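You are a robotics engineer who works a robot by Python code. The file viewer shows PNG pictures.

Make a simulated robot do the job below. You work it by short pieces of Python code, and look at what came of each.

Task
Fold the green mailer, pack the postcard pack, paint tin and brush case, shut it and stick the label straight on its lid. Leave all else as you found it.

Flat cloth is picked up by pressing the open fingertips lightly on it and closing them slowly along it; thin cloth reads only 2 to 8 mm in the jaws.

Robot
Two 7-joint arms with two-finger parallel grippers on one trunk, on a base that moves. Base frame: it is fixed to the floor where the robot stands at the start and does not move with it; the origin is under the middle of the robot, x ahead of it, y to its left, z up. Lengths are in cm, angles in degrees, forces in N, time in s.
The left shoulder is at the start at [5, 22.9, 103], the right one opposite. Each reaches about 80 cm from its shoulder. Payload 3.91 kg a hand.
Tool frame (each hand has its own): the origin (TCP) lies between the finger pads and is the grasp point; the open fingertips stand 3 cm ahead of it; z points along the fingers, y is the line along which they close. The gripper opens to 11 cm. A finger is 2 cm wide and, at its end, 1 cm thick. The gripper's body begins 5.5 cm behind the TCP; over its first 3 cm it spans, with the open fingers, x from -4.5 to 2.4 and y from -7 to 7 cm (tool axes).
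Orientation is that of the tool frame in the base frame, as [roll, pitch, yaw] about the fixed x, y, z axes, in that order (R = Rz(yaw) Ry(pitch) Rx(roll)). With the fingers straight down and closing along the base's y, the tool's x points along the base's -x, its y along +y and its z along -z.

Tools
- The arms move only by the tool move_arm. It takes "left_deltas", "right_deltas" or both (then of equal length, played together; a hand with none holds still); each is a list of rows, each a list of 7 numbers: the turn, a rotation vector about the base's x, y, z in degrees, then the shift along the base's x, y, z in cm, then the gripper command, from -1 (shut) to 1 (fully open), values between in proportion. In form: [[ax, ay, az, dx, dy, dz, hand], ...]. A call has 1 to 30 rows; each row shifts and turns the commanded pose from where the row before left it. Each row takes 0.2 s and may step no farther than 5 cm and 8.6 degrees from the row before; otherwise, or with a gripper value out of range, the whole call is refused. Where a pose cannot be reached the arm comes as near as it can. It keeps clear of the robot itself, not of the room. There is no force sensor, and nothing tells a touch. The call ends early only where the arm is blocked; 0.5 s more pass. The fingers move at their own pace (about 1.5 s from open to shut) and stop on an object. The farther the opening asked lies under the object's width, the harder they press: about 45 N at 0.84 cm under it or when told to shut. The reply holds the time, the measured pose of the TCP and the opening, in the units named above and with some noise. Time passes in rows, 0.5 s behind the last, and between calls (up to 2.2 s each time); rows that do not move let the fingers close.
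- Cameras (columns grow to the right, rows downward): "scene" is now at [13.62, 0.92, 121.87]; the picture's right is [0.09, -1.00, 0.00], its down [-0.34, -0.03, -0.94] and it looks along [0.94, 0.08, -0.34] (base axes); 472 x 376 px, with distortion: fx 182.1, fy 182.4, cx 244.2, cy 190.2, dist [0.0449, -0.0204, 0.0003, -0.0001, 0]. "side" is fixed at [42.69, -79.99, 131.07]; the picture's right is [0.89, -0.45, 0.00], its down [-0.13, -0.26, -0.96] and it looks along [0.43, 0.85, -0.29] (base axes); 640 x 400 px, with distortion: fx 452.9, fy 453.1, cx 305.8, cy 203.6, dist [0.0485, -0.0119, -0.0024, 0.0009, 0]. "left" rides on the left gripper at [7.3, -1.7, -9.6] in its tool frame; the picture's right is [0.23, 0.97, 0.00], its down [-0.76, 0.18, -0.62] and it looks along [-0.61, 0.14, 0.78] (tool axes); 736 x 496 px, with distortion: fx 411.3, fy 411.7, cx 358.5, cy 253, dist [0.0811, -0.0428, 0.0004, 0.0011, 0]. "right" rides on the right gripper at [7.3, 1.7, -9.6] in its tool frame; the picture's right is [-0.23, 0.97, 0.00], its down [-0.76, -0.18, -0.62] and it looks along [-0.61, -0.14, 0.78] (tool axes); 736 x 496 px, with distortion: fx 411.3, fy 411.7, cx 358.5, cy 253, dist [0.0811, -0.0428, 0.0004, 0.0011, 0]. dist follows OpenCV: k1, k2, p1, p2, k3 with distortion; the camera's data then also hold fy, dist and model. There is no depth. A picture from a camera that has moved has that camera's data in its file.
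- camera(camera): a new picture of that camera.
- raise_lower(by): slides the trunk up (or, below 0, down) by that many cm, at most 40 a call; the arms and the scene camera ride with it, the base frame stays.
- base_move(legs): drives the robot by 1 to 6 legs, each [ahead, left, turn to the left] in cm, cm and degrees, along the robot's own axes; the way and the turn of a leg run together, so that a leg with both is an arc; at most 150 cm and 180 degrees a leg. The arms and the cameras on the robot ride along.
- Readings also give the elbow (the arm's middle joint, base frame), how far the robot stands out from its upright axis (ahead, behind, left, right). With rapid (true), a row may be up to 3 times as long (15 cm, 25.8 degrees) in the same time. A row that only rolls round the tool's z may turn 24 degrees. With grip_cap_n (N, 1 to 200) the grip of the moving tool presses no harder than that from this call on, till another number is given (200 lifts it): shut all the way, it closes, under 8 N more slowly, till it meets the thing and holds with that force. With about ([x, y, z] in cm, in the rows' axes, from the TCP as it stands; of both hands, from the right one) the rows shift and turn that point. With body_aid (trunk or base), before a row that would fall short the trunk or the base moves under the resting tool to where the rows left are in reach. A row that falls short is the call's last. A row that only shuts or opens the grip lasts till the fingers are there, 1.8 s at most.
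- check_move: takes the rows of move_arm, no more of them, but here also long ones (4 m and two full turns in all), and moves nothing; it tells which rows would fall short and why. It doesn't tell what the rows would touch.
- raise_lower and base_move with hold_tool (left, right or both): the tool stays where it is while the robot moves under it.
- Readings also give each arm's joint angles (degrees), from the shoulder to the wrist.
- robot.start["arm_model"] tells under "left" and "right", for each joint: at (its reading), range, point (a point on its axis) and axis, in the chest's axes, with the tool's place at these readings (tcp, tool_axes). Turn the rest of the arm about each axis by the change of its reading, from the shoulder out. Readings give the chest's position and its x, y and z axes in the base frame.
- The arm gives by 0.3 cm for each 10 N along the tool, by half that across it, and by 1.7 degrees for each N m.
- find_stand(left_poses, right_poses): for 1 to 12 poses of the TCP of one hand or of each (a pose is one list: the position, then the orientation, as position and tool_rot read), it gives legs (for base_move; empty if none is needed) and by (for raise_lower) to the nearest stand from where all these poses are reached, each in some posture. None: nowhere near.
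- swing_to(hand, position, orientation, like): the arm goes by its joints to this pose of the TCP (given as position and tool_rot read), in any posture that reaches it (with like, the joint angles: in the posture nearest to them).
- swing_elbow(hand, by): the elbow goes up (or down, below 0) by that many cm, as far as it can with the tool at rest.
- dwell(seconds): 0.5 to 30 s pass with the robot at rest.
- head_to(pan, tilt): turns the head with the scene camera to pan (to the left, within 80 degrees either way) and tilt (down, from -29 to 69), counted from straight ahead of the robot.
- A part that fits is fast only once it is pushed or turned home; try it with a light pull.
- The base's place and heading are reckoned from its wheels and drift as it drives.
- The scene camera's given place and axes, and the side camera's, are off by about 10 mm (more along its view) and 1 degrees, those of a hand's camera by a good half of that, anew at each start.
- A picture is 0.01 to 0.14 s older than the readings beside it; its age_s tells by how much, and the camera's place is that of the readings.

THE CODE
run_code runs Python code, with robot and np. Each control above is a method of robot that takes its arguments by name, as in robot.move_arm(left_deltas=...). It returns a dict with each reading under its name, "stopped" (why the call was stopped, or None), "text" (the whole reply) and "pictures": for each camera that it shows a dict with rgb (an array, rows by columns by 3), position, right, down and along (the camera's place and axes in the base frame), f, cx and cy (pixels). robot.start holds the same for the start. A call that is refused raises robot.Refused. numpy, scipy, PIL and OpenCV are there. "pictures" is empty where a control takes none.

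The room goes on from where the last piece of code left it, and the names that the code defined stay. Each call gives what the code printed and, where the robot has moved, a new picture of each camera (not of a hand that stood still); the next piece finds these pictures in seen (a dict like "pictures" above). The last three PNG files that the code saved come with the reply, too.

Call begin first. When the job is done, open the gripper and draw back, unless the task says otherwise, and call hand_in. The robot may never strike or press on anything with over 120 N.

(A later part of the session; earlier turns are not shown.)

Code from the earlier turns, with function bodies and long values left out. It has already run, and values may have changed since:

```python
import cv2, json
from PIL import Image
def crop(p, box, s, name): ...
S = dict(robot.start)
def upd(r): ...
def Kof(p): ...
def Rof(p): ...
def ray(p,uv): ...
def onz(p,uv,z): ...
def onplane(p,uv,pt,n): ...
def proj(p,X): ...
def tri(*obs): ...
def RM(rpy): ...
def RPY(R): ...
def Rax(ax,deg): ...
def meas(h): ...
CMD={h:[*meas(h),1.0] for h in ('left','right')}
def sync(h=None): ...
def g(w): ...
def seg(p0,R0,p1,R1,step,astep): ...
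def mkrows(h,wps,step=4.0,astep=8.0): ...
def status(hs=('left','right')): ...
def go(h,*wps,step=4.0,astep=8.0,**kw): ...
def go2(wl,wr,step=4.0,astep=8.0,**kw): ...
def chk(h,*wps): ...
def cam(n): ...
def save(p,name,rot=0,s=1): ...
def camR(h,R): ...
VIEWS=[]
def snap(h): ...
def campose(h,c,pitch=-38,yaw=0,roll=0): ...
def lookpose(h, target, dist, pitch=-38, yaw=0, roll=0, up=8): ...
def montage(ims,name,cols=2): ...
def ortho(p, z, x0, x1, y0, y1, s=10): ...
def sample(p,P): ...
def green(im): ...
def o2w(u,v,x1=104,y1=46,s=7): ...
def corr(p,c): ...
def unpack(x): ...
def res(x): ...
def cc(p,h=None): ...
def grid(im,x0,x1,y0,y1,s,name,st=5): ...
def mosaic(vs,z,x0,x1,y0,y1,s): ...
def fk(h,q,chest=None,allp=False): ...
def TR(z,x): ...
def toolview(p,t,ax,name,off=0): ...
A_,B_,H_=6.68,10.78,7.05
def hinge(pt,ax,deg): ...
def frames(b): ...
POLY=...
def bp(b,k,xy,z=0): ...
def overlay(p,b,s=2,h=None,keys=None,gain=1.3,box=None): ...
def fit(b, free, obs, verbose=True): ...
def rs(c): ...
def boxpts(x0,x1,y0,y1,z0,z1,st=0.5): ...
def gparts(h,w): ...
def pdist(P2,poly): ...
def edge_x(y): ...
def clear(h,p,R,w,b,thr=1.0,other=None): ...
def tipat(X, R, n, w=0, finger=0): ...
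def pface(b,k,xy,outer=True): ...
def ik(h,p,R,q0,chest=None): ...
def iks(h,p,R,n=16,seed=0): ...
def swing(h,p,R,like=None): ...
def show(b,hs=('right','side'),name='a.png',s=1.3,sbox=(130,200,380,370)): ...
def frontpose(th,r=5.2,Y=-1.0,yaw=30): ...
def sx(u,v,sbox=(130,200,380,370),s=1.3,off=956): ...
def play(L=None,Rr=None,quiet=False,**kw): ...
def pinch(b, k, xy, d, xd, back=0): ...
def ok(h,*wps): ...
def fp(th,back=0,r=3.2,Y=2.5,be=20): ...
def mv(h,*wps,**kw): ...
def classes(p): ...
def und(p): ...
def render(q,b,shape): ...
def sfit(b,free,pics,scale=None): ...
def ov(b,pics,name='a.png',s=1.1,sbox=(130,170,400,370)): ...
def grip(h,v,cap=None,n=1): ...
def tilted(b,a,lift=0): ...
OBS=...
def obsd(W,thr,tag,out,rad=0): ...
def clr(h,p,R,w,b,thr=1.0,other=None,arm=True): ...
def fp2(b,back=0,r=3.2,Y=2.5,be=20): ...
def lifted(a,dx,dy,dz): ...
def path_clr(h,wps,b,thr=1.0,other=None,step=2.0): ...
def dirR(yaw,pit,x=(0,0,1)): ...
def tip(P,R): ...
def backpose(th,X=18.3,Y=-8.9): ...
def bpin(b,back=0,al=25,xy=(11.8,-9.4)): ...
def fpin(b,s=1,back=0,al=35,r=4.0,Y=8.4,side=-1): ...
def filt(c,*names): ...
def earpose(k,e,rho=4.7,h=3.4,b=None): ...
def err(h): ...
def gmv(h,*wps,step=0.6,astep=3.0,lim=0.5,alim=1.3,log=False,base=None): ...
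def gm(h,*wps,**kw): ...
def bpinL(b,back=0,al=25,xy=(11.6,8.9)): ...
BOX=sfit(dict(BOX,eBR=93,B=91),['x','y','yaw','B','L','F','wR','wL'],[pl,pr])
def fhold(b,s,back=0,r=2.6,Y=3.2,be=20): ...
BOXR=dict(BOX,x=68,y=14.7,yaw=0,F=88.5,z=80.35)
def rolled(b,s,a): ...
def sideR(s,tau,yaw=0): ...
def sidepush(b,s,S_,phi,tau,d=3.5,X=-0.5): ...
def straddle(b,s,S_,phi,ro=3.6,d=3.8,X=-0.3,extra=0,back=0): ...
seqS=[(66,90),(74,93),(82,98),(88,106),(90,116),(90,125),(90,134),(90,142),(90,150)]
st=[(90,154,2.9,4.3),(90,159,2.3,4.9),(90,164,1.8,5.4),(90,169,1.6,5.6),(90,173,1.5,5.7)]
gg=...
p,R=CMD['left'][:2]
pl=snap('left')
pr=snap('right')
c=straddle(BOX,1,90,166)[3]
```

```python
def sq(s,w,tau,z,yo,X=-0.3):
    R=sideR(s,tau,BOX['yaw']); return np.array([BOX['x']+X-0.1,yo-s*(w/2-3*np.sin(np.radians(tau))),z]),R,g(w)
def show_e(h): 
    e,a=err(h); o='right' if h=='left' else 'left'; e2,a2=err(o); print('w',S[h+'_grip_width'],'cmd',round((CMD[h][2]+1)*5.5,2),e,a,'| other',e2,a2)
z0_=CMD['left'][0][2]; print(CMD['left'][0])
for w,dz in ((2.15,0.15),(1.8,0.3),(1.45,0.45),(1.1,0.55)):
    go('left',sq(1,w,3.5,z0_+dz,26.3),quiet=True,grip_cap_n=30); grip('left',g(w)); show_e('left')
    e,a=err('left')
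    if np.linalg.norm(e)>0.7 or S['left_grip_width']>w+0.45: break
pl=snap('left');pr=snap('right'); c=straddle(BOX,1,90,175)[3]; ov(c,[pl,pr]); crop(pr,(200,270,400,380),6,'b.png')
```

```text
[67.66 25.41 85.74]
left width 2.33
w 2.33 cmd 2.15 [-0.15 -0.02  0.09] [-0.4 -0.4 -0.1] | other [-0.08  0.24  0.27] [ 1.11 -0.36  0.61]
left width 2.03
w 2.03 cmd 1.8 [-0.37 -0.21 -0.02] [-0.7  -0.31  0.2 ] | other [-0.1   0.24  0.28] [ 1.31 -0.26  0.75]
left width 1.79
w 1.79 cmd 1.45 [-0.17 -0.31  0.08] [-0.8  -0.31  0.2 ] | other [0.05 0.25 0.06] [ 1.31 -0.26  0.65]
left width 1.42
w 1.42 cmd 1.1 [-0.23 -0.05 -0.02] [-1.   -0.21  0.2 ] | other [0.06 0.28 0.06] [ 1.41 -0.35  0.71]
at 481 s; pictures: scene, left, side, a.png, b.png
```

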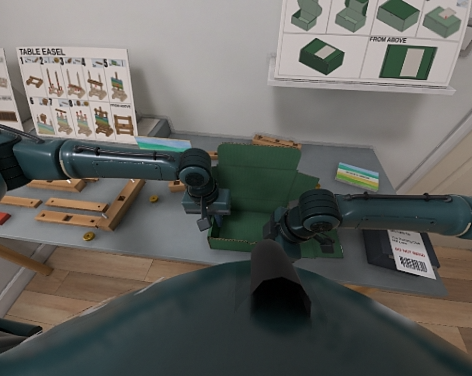

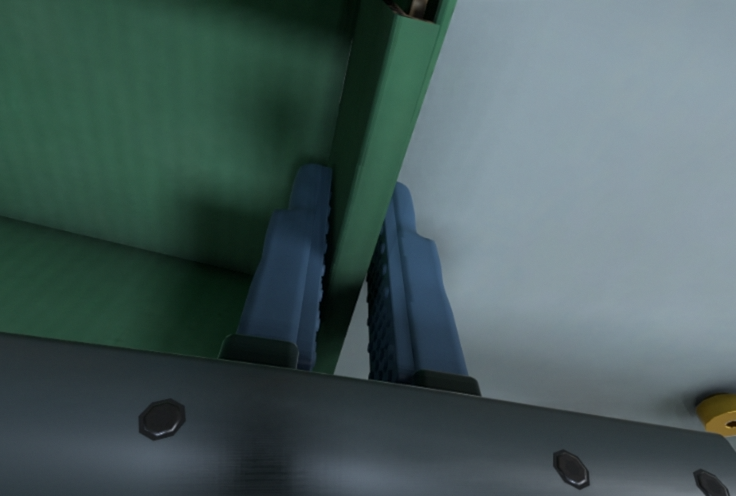

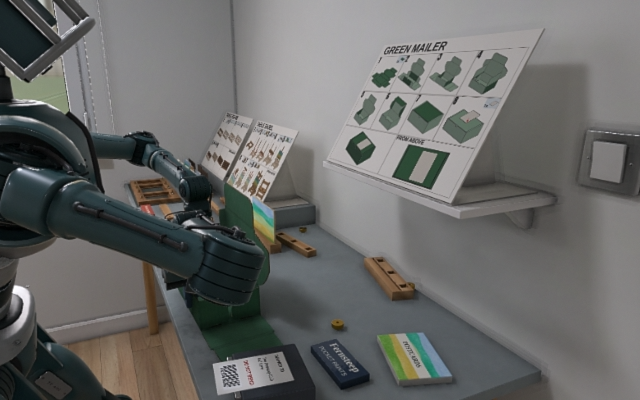

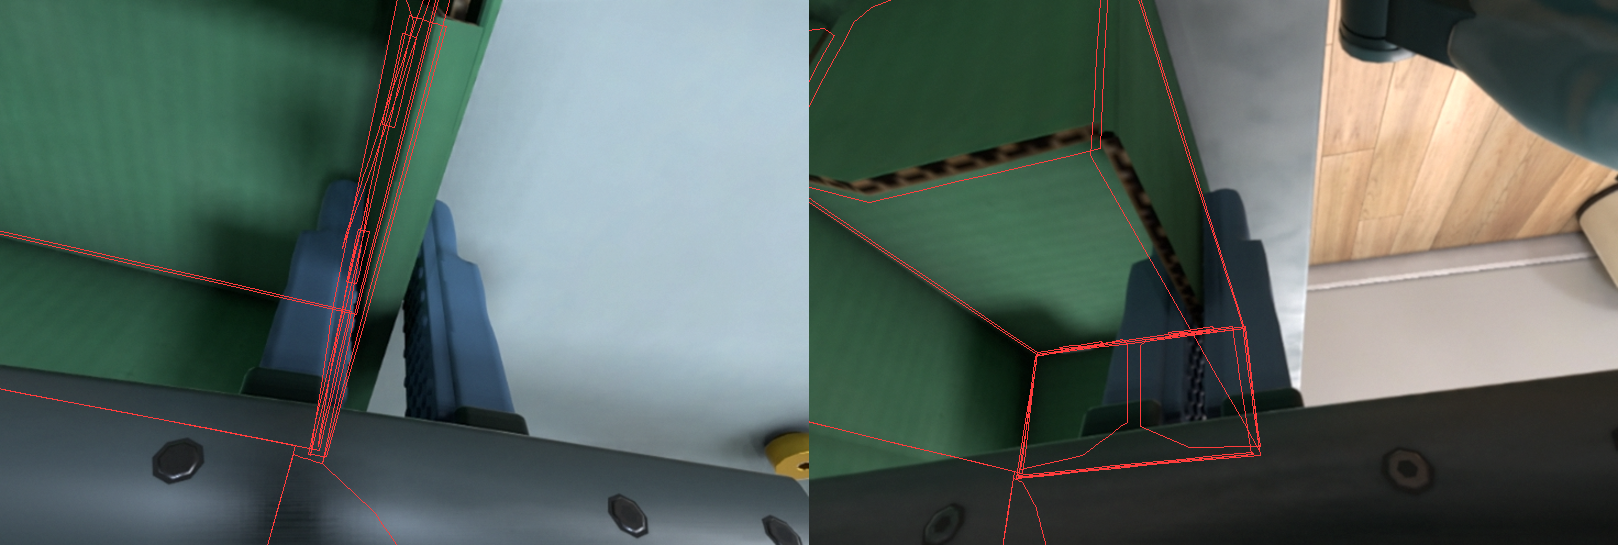

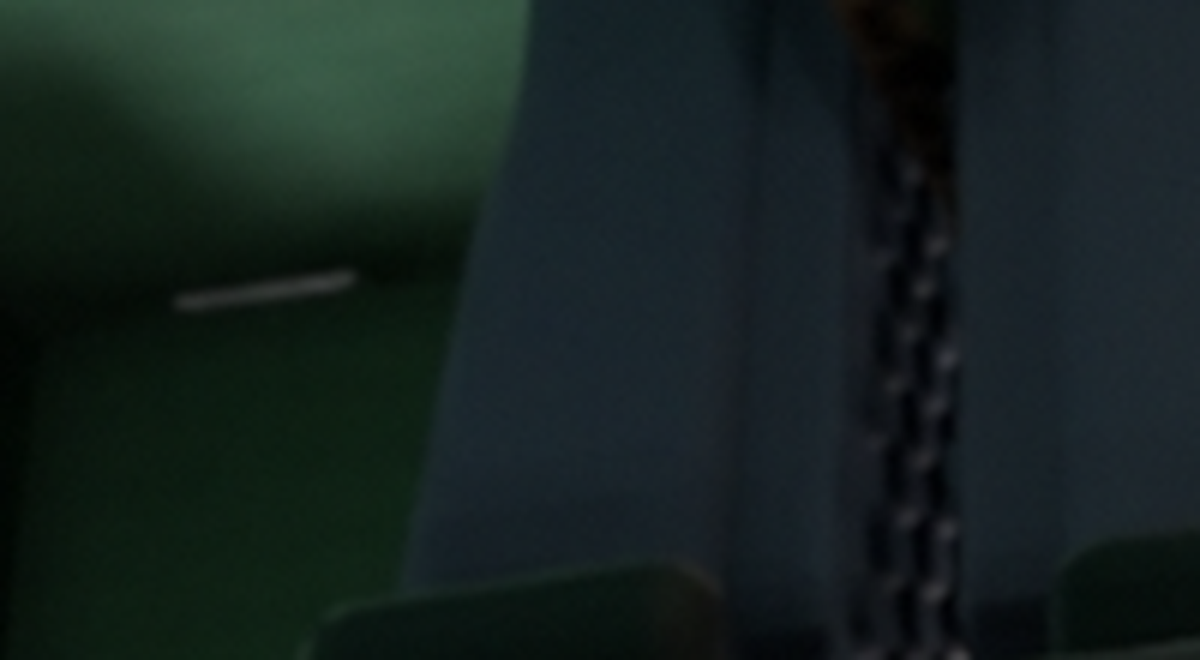

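```python
grip('right',g(1.6)); show_e('left')
z1=CMD['left'][0][2]
go('left',sq(1,0.75,2,z1,26.3),quiet=True,grip_cap_n=35); grip('left',g(0.75)); show_e('left')
p,R,_=sq(1,0.9,1,z1-0.1,26.35); go('left',(p,R,-1),quiet=True); grip('left',-1,n=2); show_e('left')
pl=snap('left');pr=snap('right'); crop(pr,(200,270,400,380),6,'b.png')
```

```text
right width 1.67
w 1.35 cmd 1.1 [-0.19  0.08  0.19] [-0.3 -0.2  0.3] | other [ 0.11 -0.01 -0.03] [-0.09 -0.    0.25]
left width 1.29
w 1.29 cmd 0.75 [-0.19 -0.05  0.22] [-0.7   0.09  0.3 ] | other [0.11 0.01 0.  ] [-0.19 -0.01  0.05]
left width 0.85
w 0.85 cmd 0.0 [-0.28  0.1   0.08] [-0.3 -0.   0. ] | other [ 0.11  0.01 -0.01] [-0.19  0.09  0.09]
at 484 s; pictures: scene, right, left, side, b.png
```

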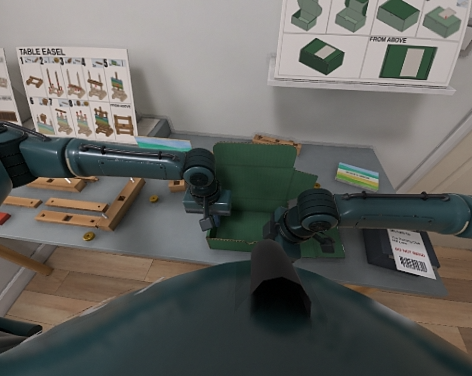

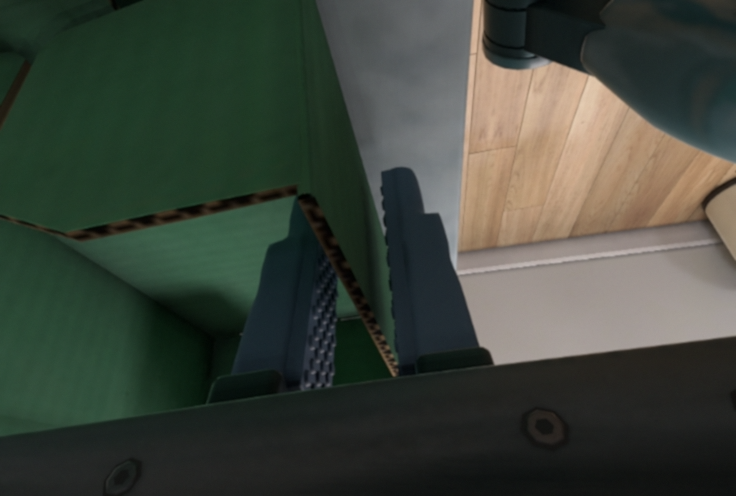

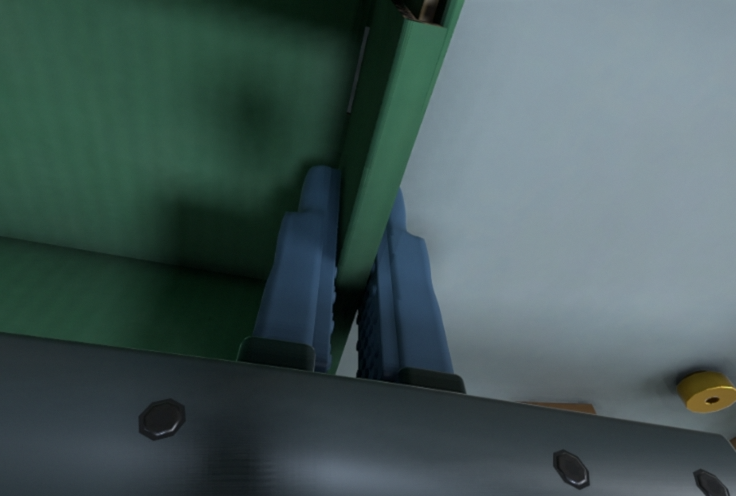

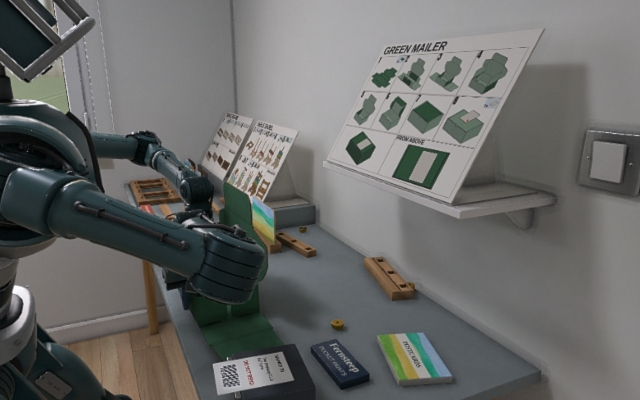

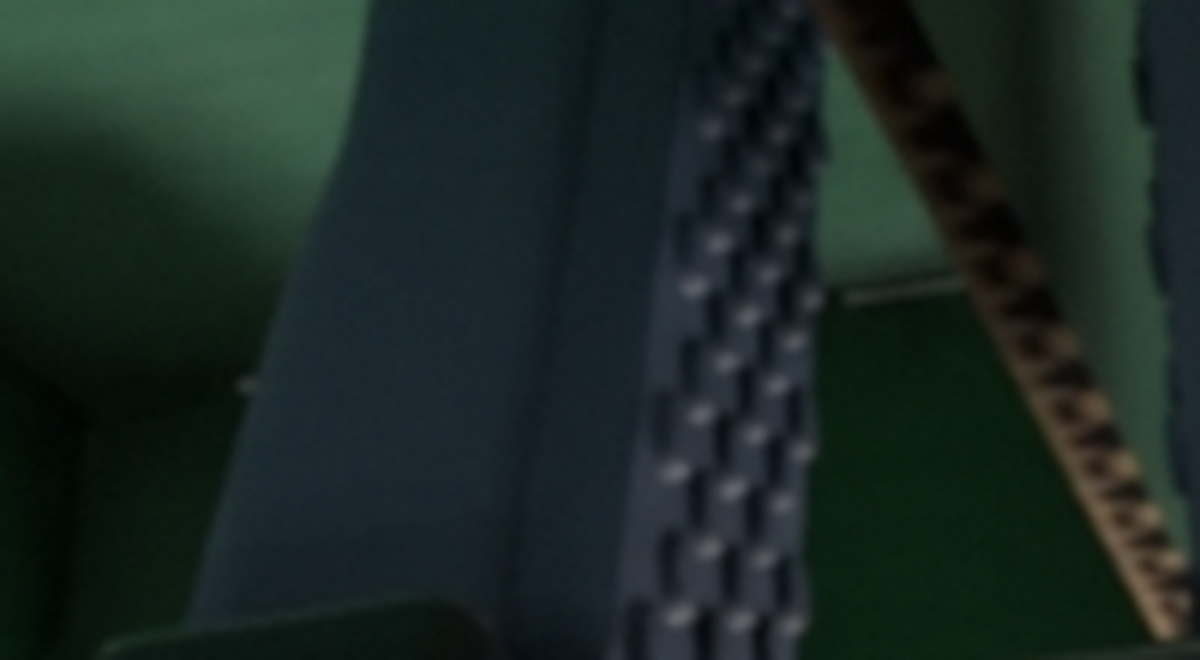

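```python
p,R=CMD['left'][:2]; R0=sideR(1,0,BOX['yaw'])
for dz in (-0.25,-0.5,-0.75):
    go('left',(p+[0,0,dz],R0,-1),quiet=True); show_e('left')
    if err('left')[0][2]>0.3: break
grip('left',-1,6,2); show_e('left'); grip('left',-1,2.5,2); show_e('left')
grip('left',g(1.3),20); grip('left',g(3.0))
pl=snap('left'); crop(pl,(280,0,520,200),5,'b.png')
```

```text
w 0.85 cmd 0.0 [-0.15  0.11  0.05] [-0.   0.1 -0.1] | other [ 0.12 -0.   -0.01] [-0.19  0.09  0.09]
w 0.85 cmd 0.0 [-0.16  0.2   0.23] [-0.1  0.1 -0.1] | other [0.11 0.01 0.  ] [-0.19 -0.01  0.05]
w 0.85 cmd 0.0 [-0.16  0.19  0.48] [-0.   0.1 -0.1] | other [0.08 0.02 0.01] [-0.19 -0.01  0.15]
left width 0.85
w 0.85 cmd 0.0 [-0.16  0.18  0.48] [ 0.1  0.1 -0.1] | other [ 0.06  0.02 -0.01] [-0.19 -0.01  0.15]
left width 0.85
w 0.85 cmd 0.0 [-0.16  0.18  0.48] [ 0.1  0.1 -0.1] | other [0.07 0.02 0.  ] [-0.19 -0.01  0.15]
left width 1.26
left width 3.03
at 488 s; pictures: scene, left, side, b.png
```

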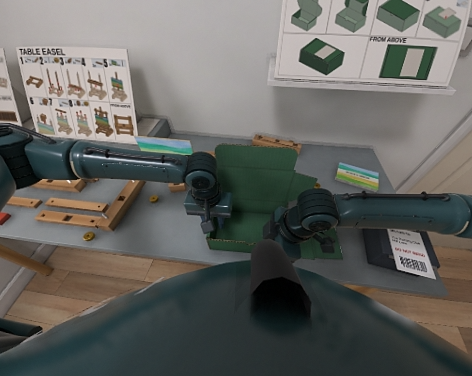

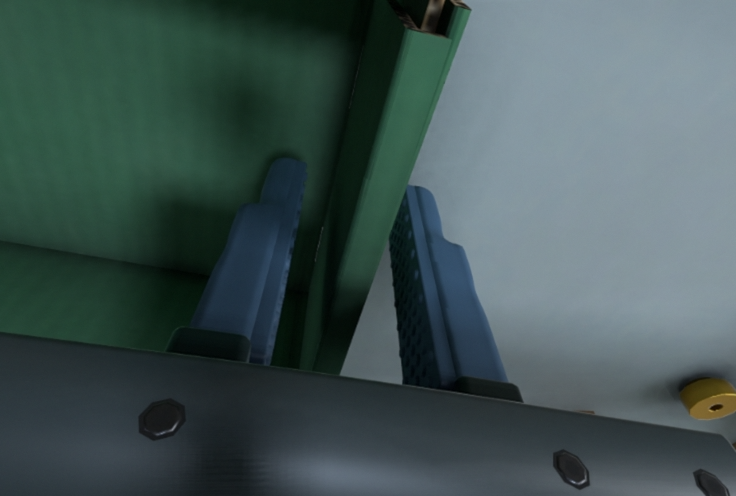

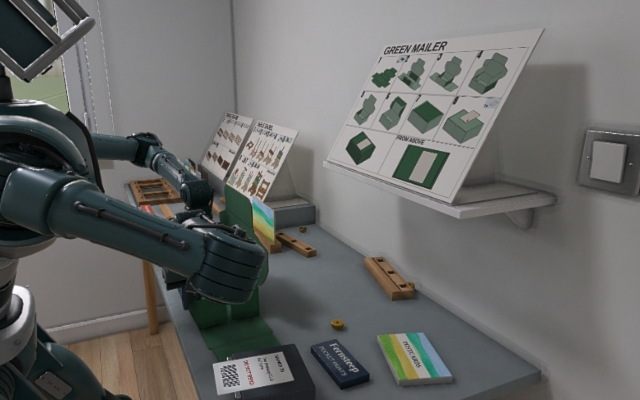

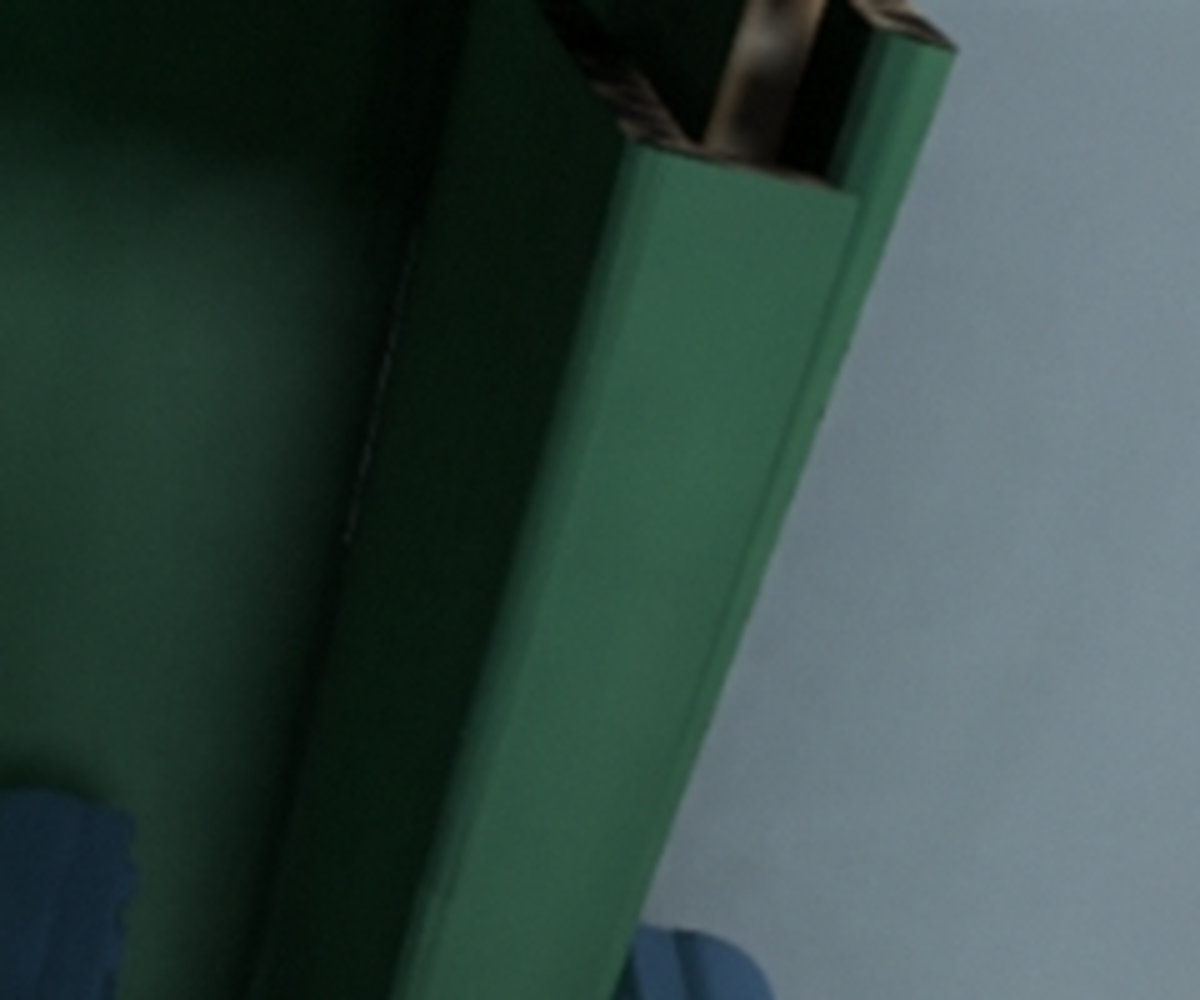

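```python
p,R=CMD['left'][:2]; mv('left',(p+[0,0,9],R),([64,33,99],R),step=2,quiet=True)
grip('right',g(3),45); mv('right',fhold(BOXR,-1,8),step=2,quiet=True)
Rv=TR([0.12,0.2,-0.97],[0,-1,0])
mv('right',([65.5,17,92],Rv,1))
pr=snap('right'); pl=snap('left'); BOX.update(SL=90,tL=90,iL=90,eFL=90,eBL=90)
b=sfit(BOX,['x','y','yaw','F','B'],[pl,pr]); ov(b,[pl,pr]); Image.fromarray(np.clip(pr['rgb'][::-1,::-1]*1.8,0,255).astype(np.uint8)).crop((150,120,600,420)).resize((1350,900),Image.BICUBIC).save('b.png')
```

```text
right width 3.04
right pos [65.44 17.09 91.94] rpy [-172.9   11.4  -88.3] w 10.99 err [-0.06  0.09 -0.06] [-0.08  0.09  0.28] J [79.5, 19.3, -92.5, 114.9, 70.3, -78.1, 6.2] elb [64.24, -16.75, 111.46]
{'x': 67.72, 'y': 15.82, 'yaw': 0.27, 'F': 88.66, 'B': 92.01} cost 2.5
at 493 s; pictures: scene, right, left, side, a.png, b.png
```

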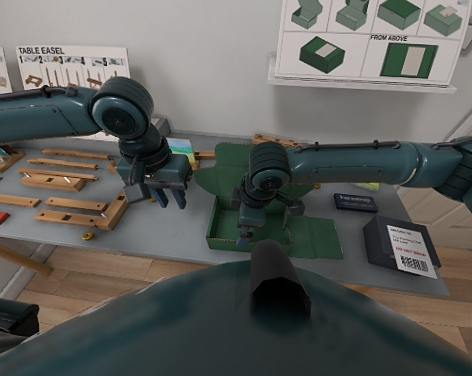

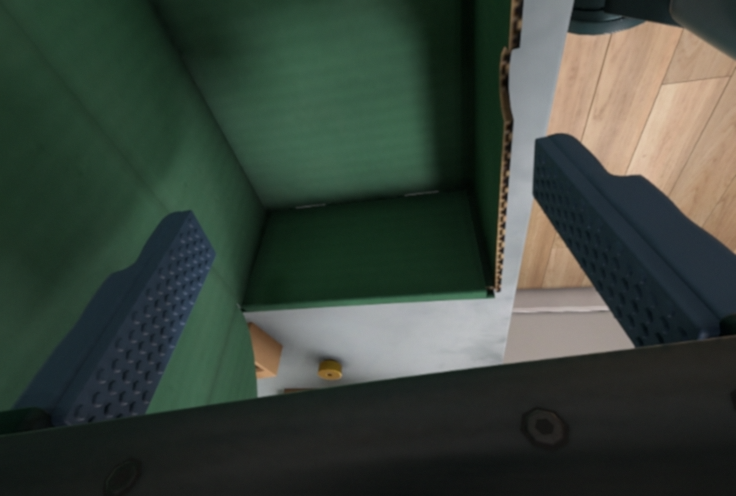

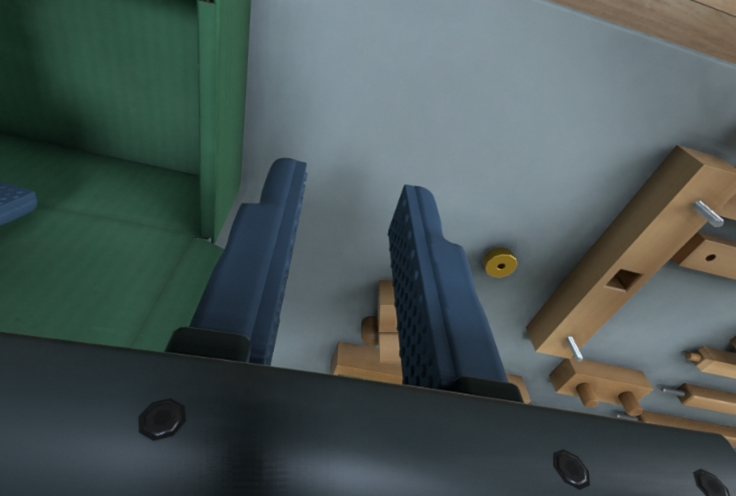

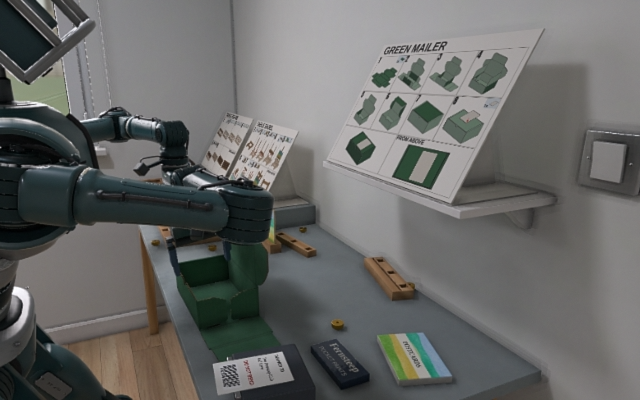

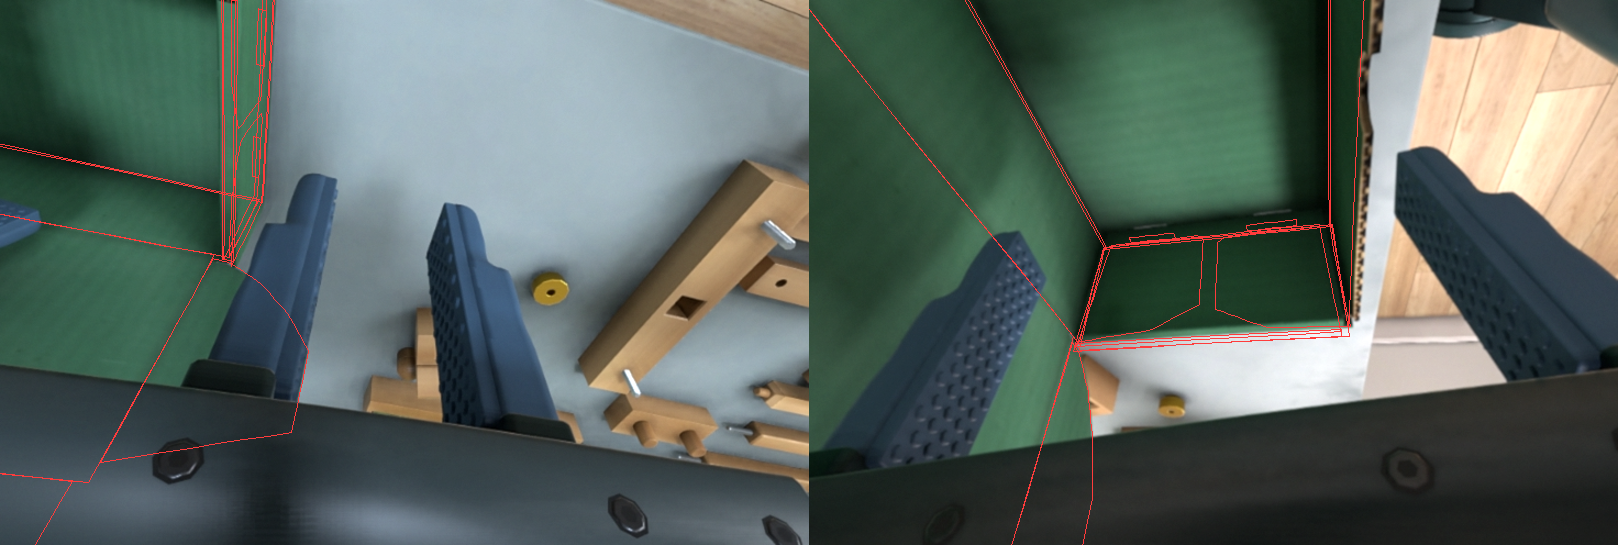

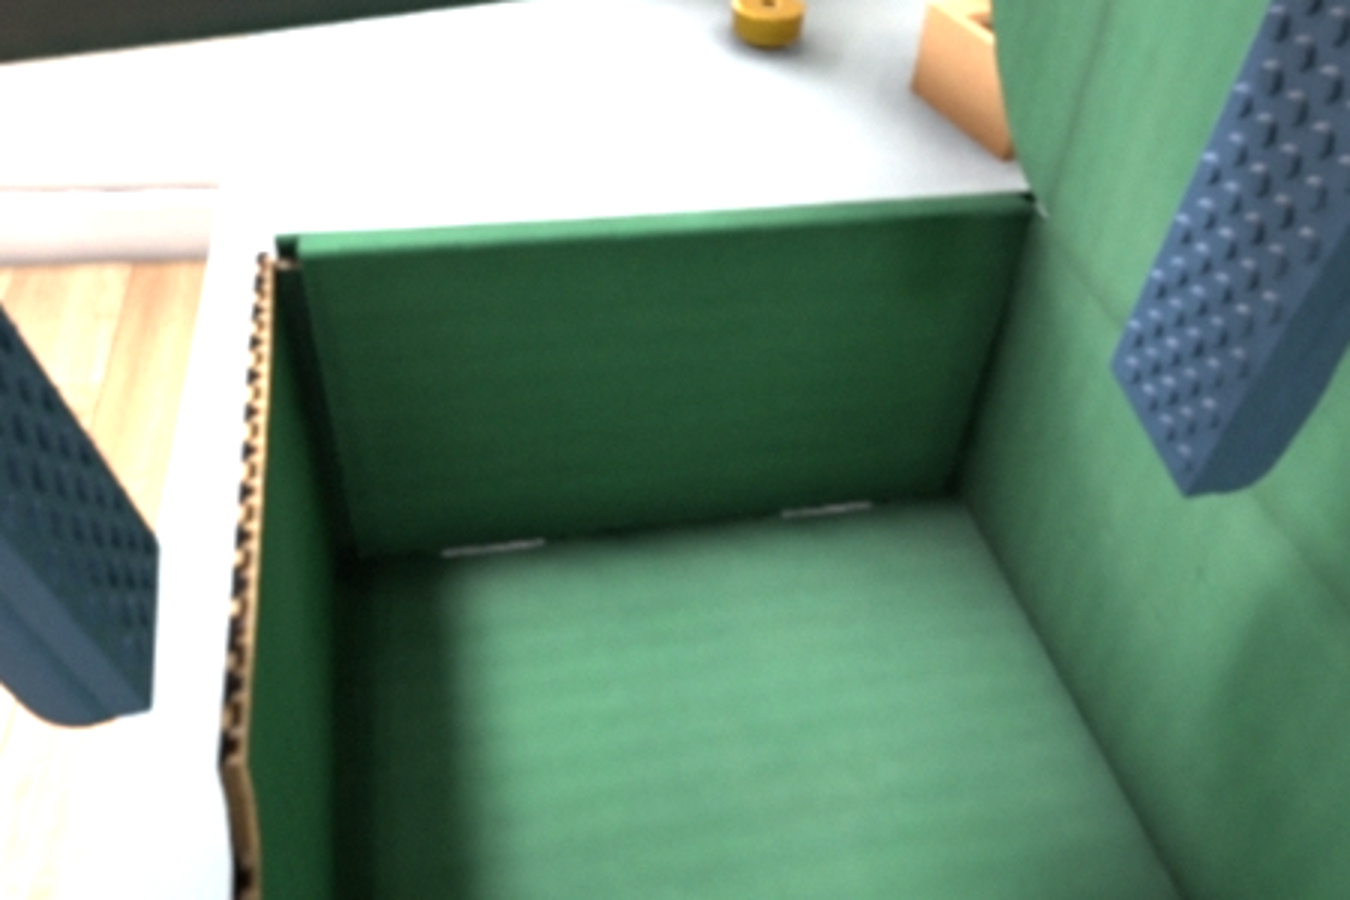

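```python
import inspect
print(BOX)
status()
```

```text
{'x': 68.05, 'y': 15.1, 'z': 80.35, 'yaw': 0.5, 'pitch': 0, 'roll': 0, 'F': 88.5, 'B': 92, 'eFL': 90, 'eFR': 95, 'eBL': 90, 'eBR': 98, 'SL': 90, 'SR': 0, 'tL': 90, 'tR': 0, 'iL': 90, 'iR': 0, 'L': -1.4153562605550682, 'wL': -1.8575830580109556, 'wR': -5.205011650977816, 'T': 0}
left pos [64.17 33.01 99.01] rpy [-179.6    0.3 -179.6] w 3.03 err [0.17 0.01 0.01] [-0.4 -0.3 -0.1] J [91.8, 55.0, -89.6, 130.1, 91.8, -90.4, 75.4] elb [54.4, 61.52, 117.45]
right pos [65.44 17.09 91.94] rpy [-172.9   11.4  -88.3] w 10.99 err [-0.06  0.09 -0.06] [-0.08  0.09  0.28] J [79.5, 19.3, -92.5, 114.9, 70.3, -78.1, 6.2] elb [64.24, -16.75, 111.46]
at 493 s; pictures: none, as the robot has not moved
```

```python
ps=[snap(h) for h in ('scene','side','left','right')]
for i,p in enumerate(ps): print(p['h'],p['rgb'].shape)
Image.fromarray(np.concatenate([ps[2]['rgb'],ps[3]['rgb']],1)).save('a.png')
Image.fromarray(cv2.resize(ps[0]['rgb'],None,fx=2.5,fy=2.5,interpolation=cv2.INTER_CUBIC)).save('b.png')
Image.fromarray(cv2.resize(ps[1]['rgb'],None,fx=2,fy=2,interpolation=cv2.INTER_CUBIC)).save('c.png')
print(OBS)
print(POLY)
```

```text
scene (376, 472, 3)
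side (400, 640, 3)
left (496, 736, 3)
right (496, 736, 3)
{'disp': (56.5, 72.6, -31.5, -16.3, 87.4), 'tin': (78.3, 84.8, -24.5, -12.3, 82.3), 'cards': (88, 101.5, -31, -14.5, 81.9), 'knob': (86.2, 89.4, -8.8, -5.6, 81.6), 'block': (77.2, 81.8, 38.8, 44.6, 83.8), 'paint': (91, 95.8, 37.8, 60, 97), 'rail2': (97.8, 102.8, 29.3, 52, 82.6), 'easel': (63.5, 85, 55.3, 59.8, 83.5), 'knob2': (74.3, 77.6, 47, 50.3, 81.9), 'block2': (81.8, 88.3, 38.8, 44.6, 85.7), 'pin': (66, 67.3, 57, 58.3, 85.9), 'pin2': (80.5, 81.8, 56.5, 57.8, 85.9)}
{'base': [(-6.68, -10.78), (6.68, -10.78), (6.68, 10.78), (-6.68, 10.78)], 'F': [(-6.68, -10.52), (-6.68, 10.52), (-13.73, 10.52), (-13.73, -10.52)], 'B': [(6.68, -10.52), (6.68, 10.52), (13.73, 10.52), (13.73, -10.52)], 'L': [(13.73, -9.72), (13.73, 9.72), (26.77, 9.72), (26.77, -9.72)], 'T': [(26.77, -9.22), (26.77, 9.22), (31.3, 9.22), (32.65, 8.7), (33.2, 7.3), (33.2, -7.3), (32.65, -8.7), (31.3, -9.22)], 'eBL': [(6.95, 10.52), (6.95, 16.4), (7.3, 16.75), (11.95, 16.75), (13.3, 14.2), (13.55, 10.52)], 'eFL': [(-6.95, 10.52), (-6.95, 16.4), (-7.3, 16.75), (-11.95, 16.75), (-13.3, 14.2), (-13.55, 10.52)], 'SL': [(-6.78, 10.78), (6.78, 10.78), (6.78, 18.03), (-6.78, 18.03)], 'tL': [(-6.45, 18.03), (6.45, 18.03), (6.45, 18.63), (-6.45, 18.63)], 'iL': [(-6.4, 18.63), (6.4, 18.63), (6.07, 25.55), (-6.07, 25.55)], 'wL': [(14.05, 9.72), (14.15, 10.7), (15.3, 12.6), (17.2, 14.4), (19.5, 15.88), (23.9, 15.88), (26.05, 9.72)], 'eBR': [(6.95, -10.52), (6.95, -16.4), (7.3, -16.75), (11.95, -16.75), (13.3, -14.2), (13.55, -10.52)], 'eFR': [(-6.95, -10.52), (-6.95, -16.4), (-7.3, -16.75), (-11.95, -16.75), (-13.3, -14.2), (-13.55, -10.52)], 'SR': [(-6.78, -10.78), (6.78, -10.78), (6.78, -18.03), (-6.78, -18.03)], 'tR': [(-6.45, -18.03), (6.45, -18.03), (6.45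, -18.63), (-6.45, -18.63)], 'iR': [(-6.4, -18.63), (6.4, -18.63), (6.07, -25.55), (-6.07, -25.55)], 'wR': [(14.05, -9.72), (14.15, -10.7), (15.3, -12.6), (17.2, -14.4), (19.5, -15.88), (23.9, -15.88), (26.05, -9.72)]}
at 493 s; pictures: a.png, b.png, c.png
```

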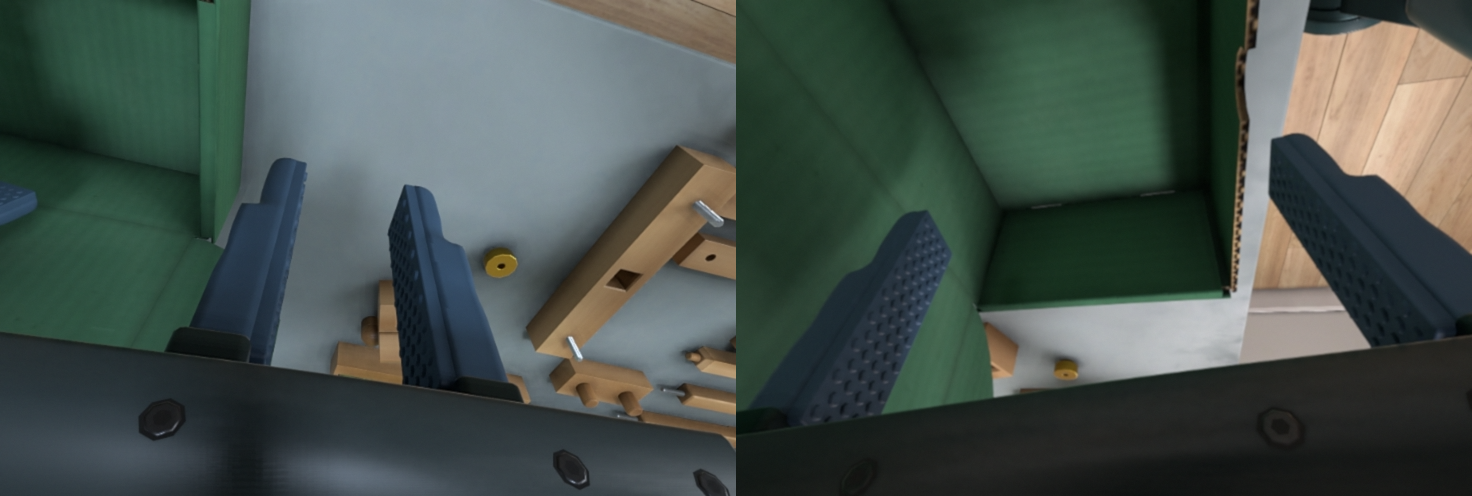

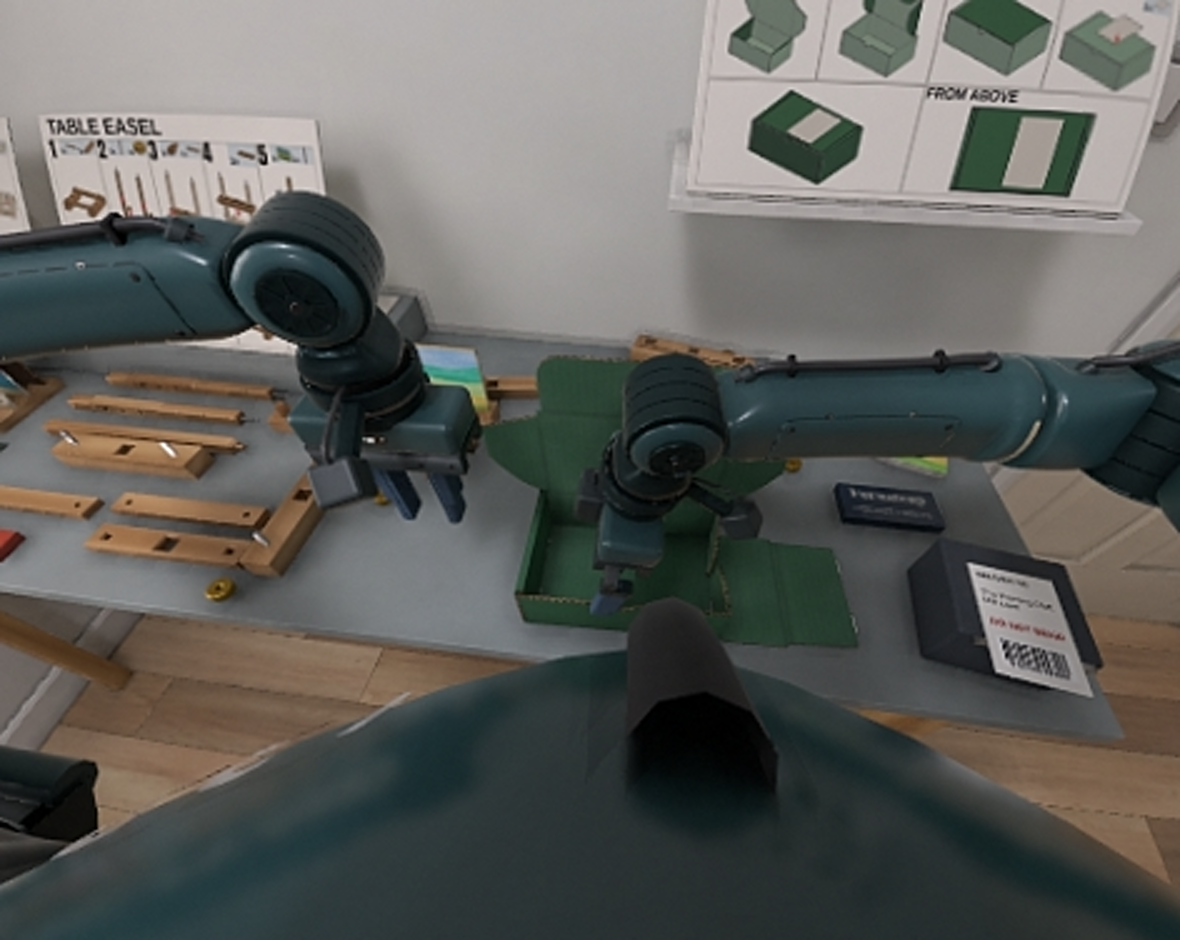

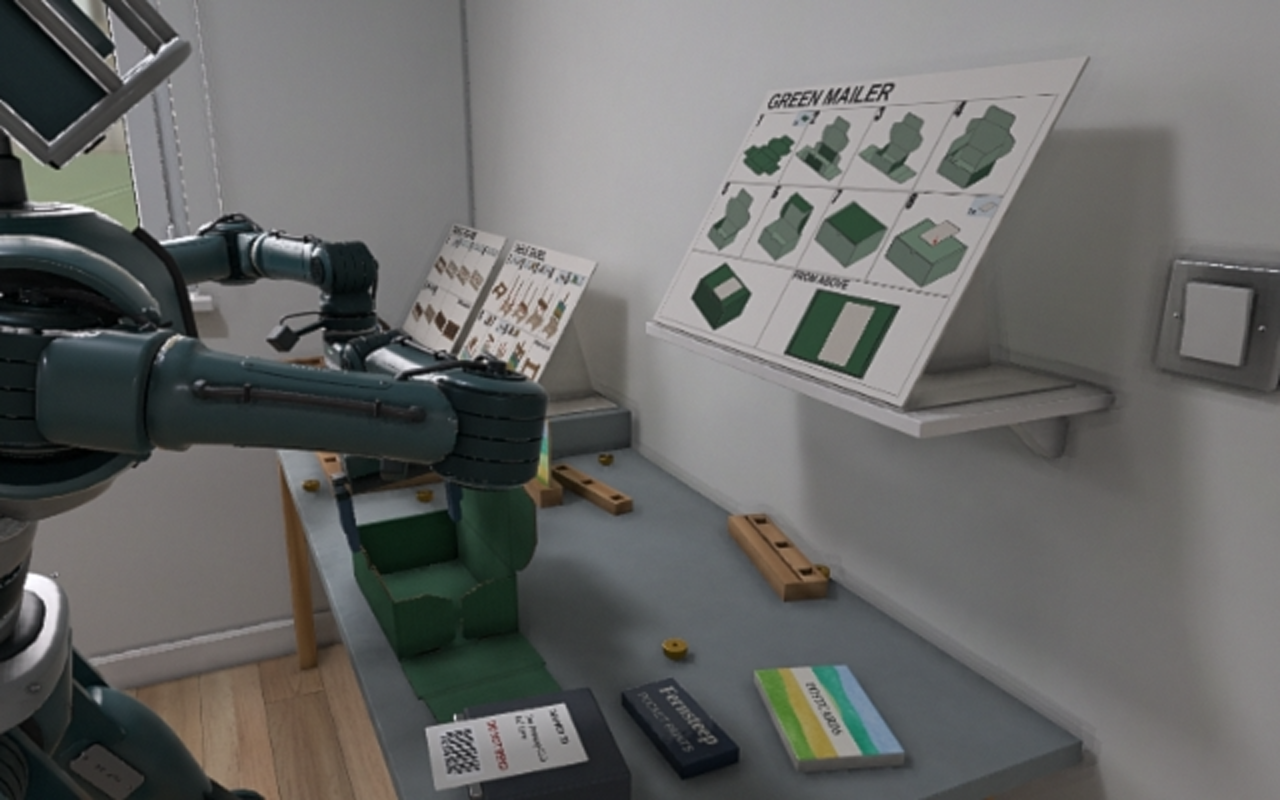

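```python
im=ps[3]['rgb'][150:330,220:540].astype(float)
im=np.clip((im/255)**0.6*255,0,255).astype(np.uint8)
Image.fromarray(cv2.resize(im,None,fx=4.5,fy=4.5,interpolation=cv2.INTER_CUBIC)).save('a.png')
b=dict(BOX,x=67.7,y=15.6,yaw=.3)
ov(b,[ps[2],ps[3]],'b.png')
for i,v in enumerate(VIEWS[:14]): print(i,v['h'],np.round(v['position'],1),np.round(v['along'],2))
print(len(VIEWS))
```

```text
0 left [ 66.1  15.9 121.9] [-0.01 -0.   -1.  ]
1 right [ 68.  -18.1 118. ] [-0.02 -0.   -1.  ]
2 left [ 84.1  15.9 120.1] [-0.01 -0.   -1.  ]
3 right [ 81.7 -18.1 115.8] [-0.01 -0.   -1.  ]
4 left [ 66.1  45.  119.9] [-0.01 -0.   -1.  ]
5 right [ 68.   -0.1 115.7] [-0.01 -0.   -1.  ]
6 left [ 62.2  70.  120.2] [-0.01 -0.01 -1.  ]
7 right [ 68.2  15.8 115.8] [-0.01 -0.   -1.  ]
8 right [ 68.5  11.2 106. ] [-0.   -0.01 -1.  ]
9 right [ 57.   12.6 105.5] [ 0.27  0.05 -0.96]
10 right [ 76.3  13.8 111.8] [-0.32  0.05 -0.95]
11 left [ 79.9   9.1 107.5] [-0.41  0.24 -0.88]
12 left [ 57.   17.3 105.6] [ 0.28 -0.05 -0.96]
13 left [ 76.3  16.2 111.8] [-0.31 -0.05 -0.95]
153
at 493 s; pictures: a.png, b.png
```

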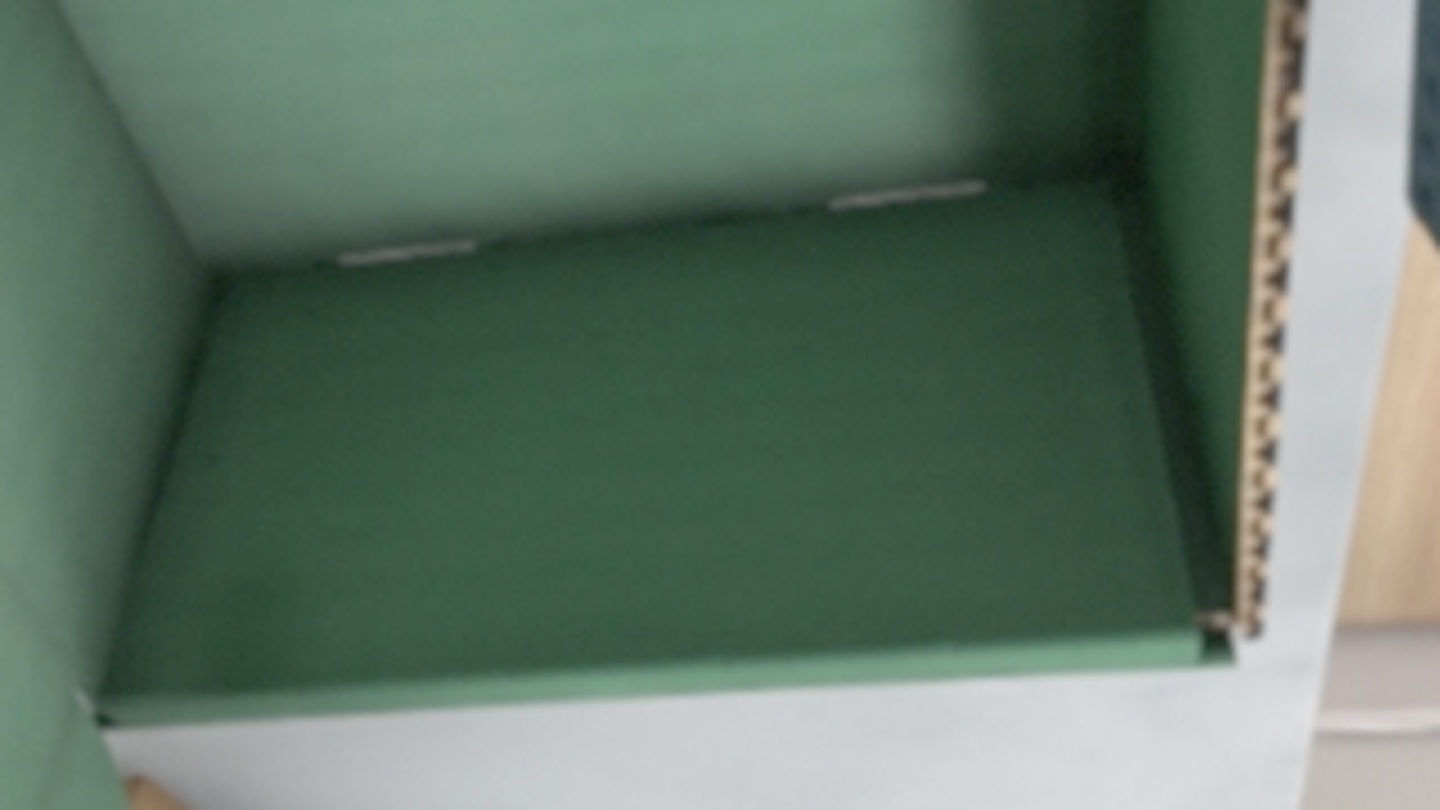

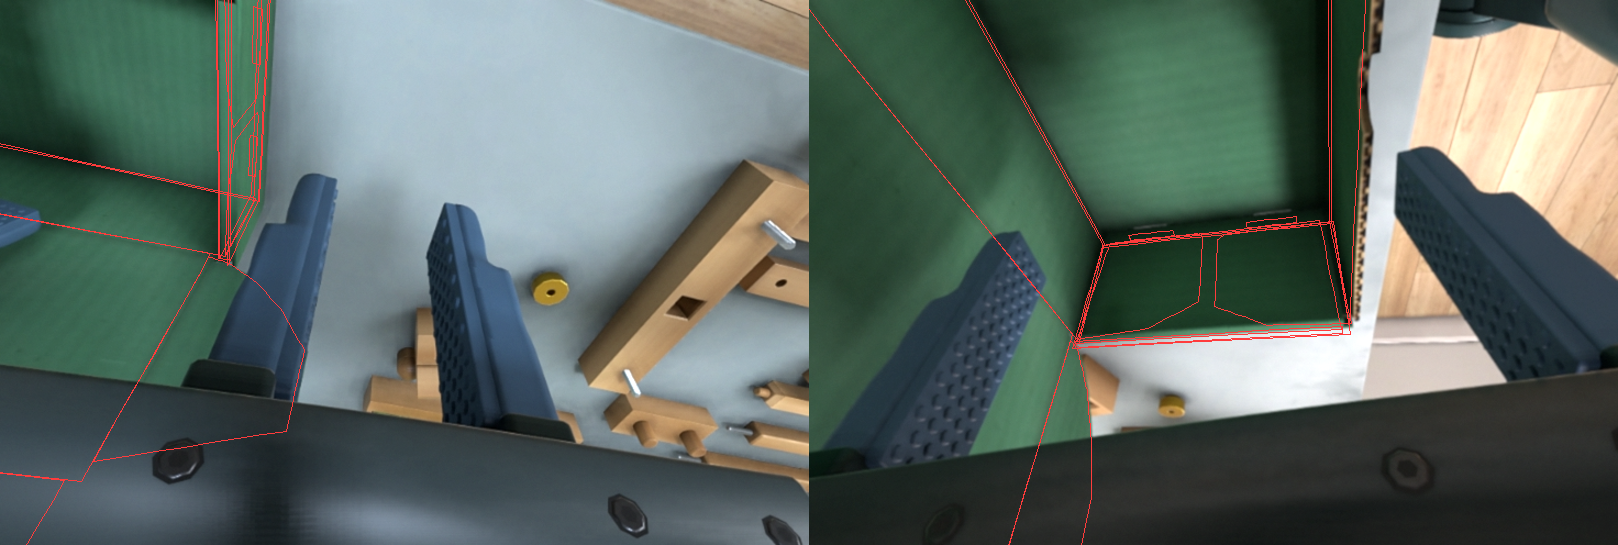

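```python
BOX.update(x=67.7,y=15.4,yaw=.3)
print(S['chest'] if 'chest' in S else [k for k in S.keys()])
for y in (20,22,24):
    b=dict(BOX,y=y); c=rolled(b,-1,13)
    print('y',y,{k:round(c[k],2) for k in ('x','y','z','roll','SR','SL')})
    R=sideR(-1,66); 
    for tp in ([b['x']-.5,y-27.5,84.6],[b['x']-.5,y-22,84.6]):
        p=np.array(tp)-R[:,2]*3
        out={}
        for k,P in gparts('right',0).items(): obsd(P@R.T+p,2.5,k,out)
        print(tp,out)
    for a in [(25,18,70),(45,22,70),(70,26,68)]:
        p,R,c=sidepush(b,-1,*a); out={}
        for k,P in gparts('right',0).items(): obsd(P@R.T+p,2.5,k,out)
        print(a,p,out)
```

```text
['stopped', 'text', 't', 'left_position', 'left_tool_rot', 'left_grip_width', 'left_joint angles', 'left_elbow', 'right_position', 'right_tool_rot', 'right_grip_width', 'right_joint angles', 'right_elbow', 'trunk travel left (down, up)', 'robot x, y, heading', 'stands out', 'chest position', 'chest axes', 'head pan, tilt', 'pictures', 'arm_model', "right joints allow a turn about the tool's z of", 'taken', "left joints allow a turn about the tool's z of", 'right hand out of reach, approached as far as the arm can']
y 20 {'x': 67.7, 'y': np.float64(20.28), 'z': np.float64(82.77), 'roll': -13, 'SR': 0, 'SL': 90}
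[67.2, -7.5, 84.6] {'f+:disp': 1.23, 'f-:disp': 0.4, 'body:disp': 0.0, 'cam:disp': 1.97}
[67.2, -2, 84.6] {'body:disp': 0.0}
(25, 18, 70) [67.32 -3.64 86.04] {'body:disp': 0.04}
(45, 22, 70) [67.31 -0.87 89.13] {}
(70, 26, 68) [67.28  3.8  91.5 ] {}
y 22 {'x': 67.7, 'y': np.float64(22.28), 'z': np.float64(82.77), 'roll': -13, 'SR': 0, 'SL': 90}
[67.2, -5.5, 84.6] {'f-:disp': 2.4, 'body:disp': 0.0, 'cam:disp': 1.97}
[67.2, 0, 84.6] {'body:disp': 0.78}
(25, 18, 70) [67.32 -1.64 86.04] {'body:disp': 0.48}
(45, 22, 70) [67.31  1.13 89.13] {}
(70, 26, 68) [67.28  5.8  91.5 ] {}
y 24 {'x': 67.7, 'y': np.float64(24.28), 'z': np.float64(82.77), 'roll': -13, 'SR': 0, 'SL': 90}
[67.2, -3.5, 84.6] {'body:disp': 0.0, 'cam:disp': 2.39}
[67.2, 2, 84.6] {'body:disp': 1.5}
(25, 18, 70) [67.32  0.36 86.04] {'body:disp': 0.51}
(45, 22, 70) [67.31  3.13 89.13] {}
(70, 26, 68) [67.28  7.8  91.5 ] {}
at 493 s; pictures: none, as the robot has not moved
```

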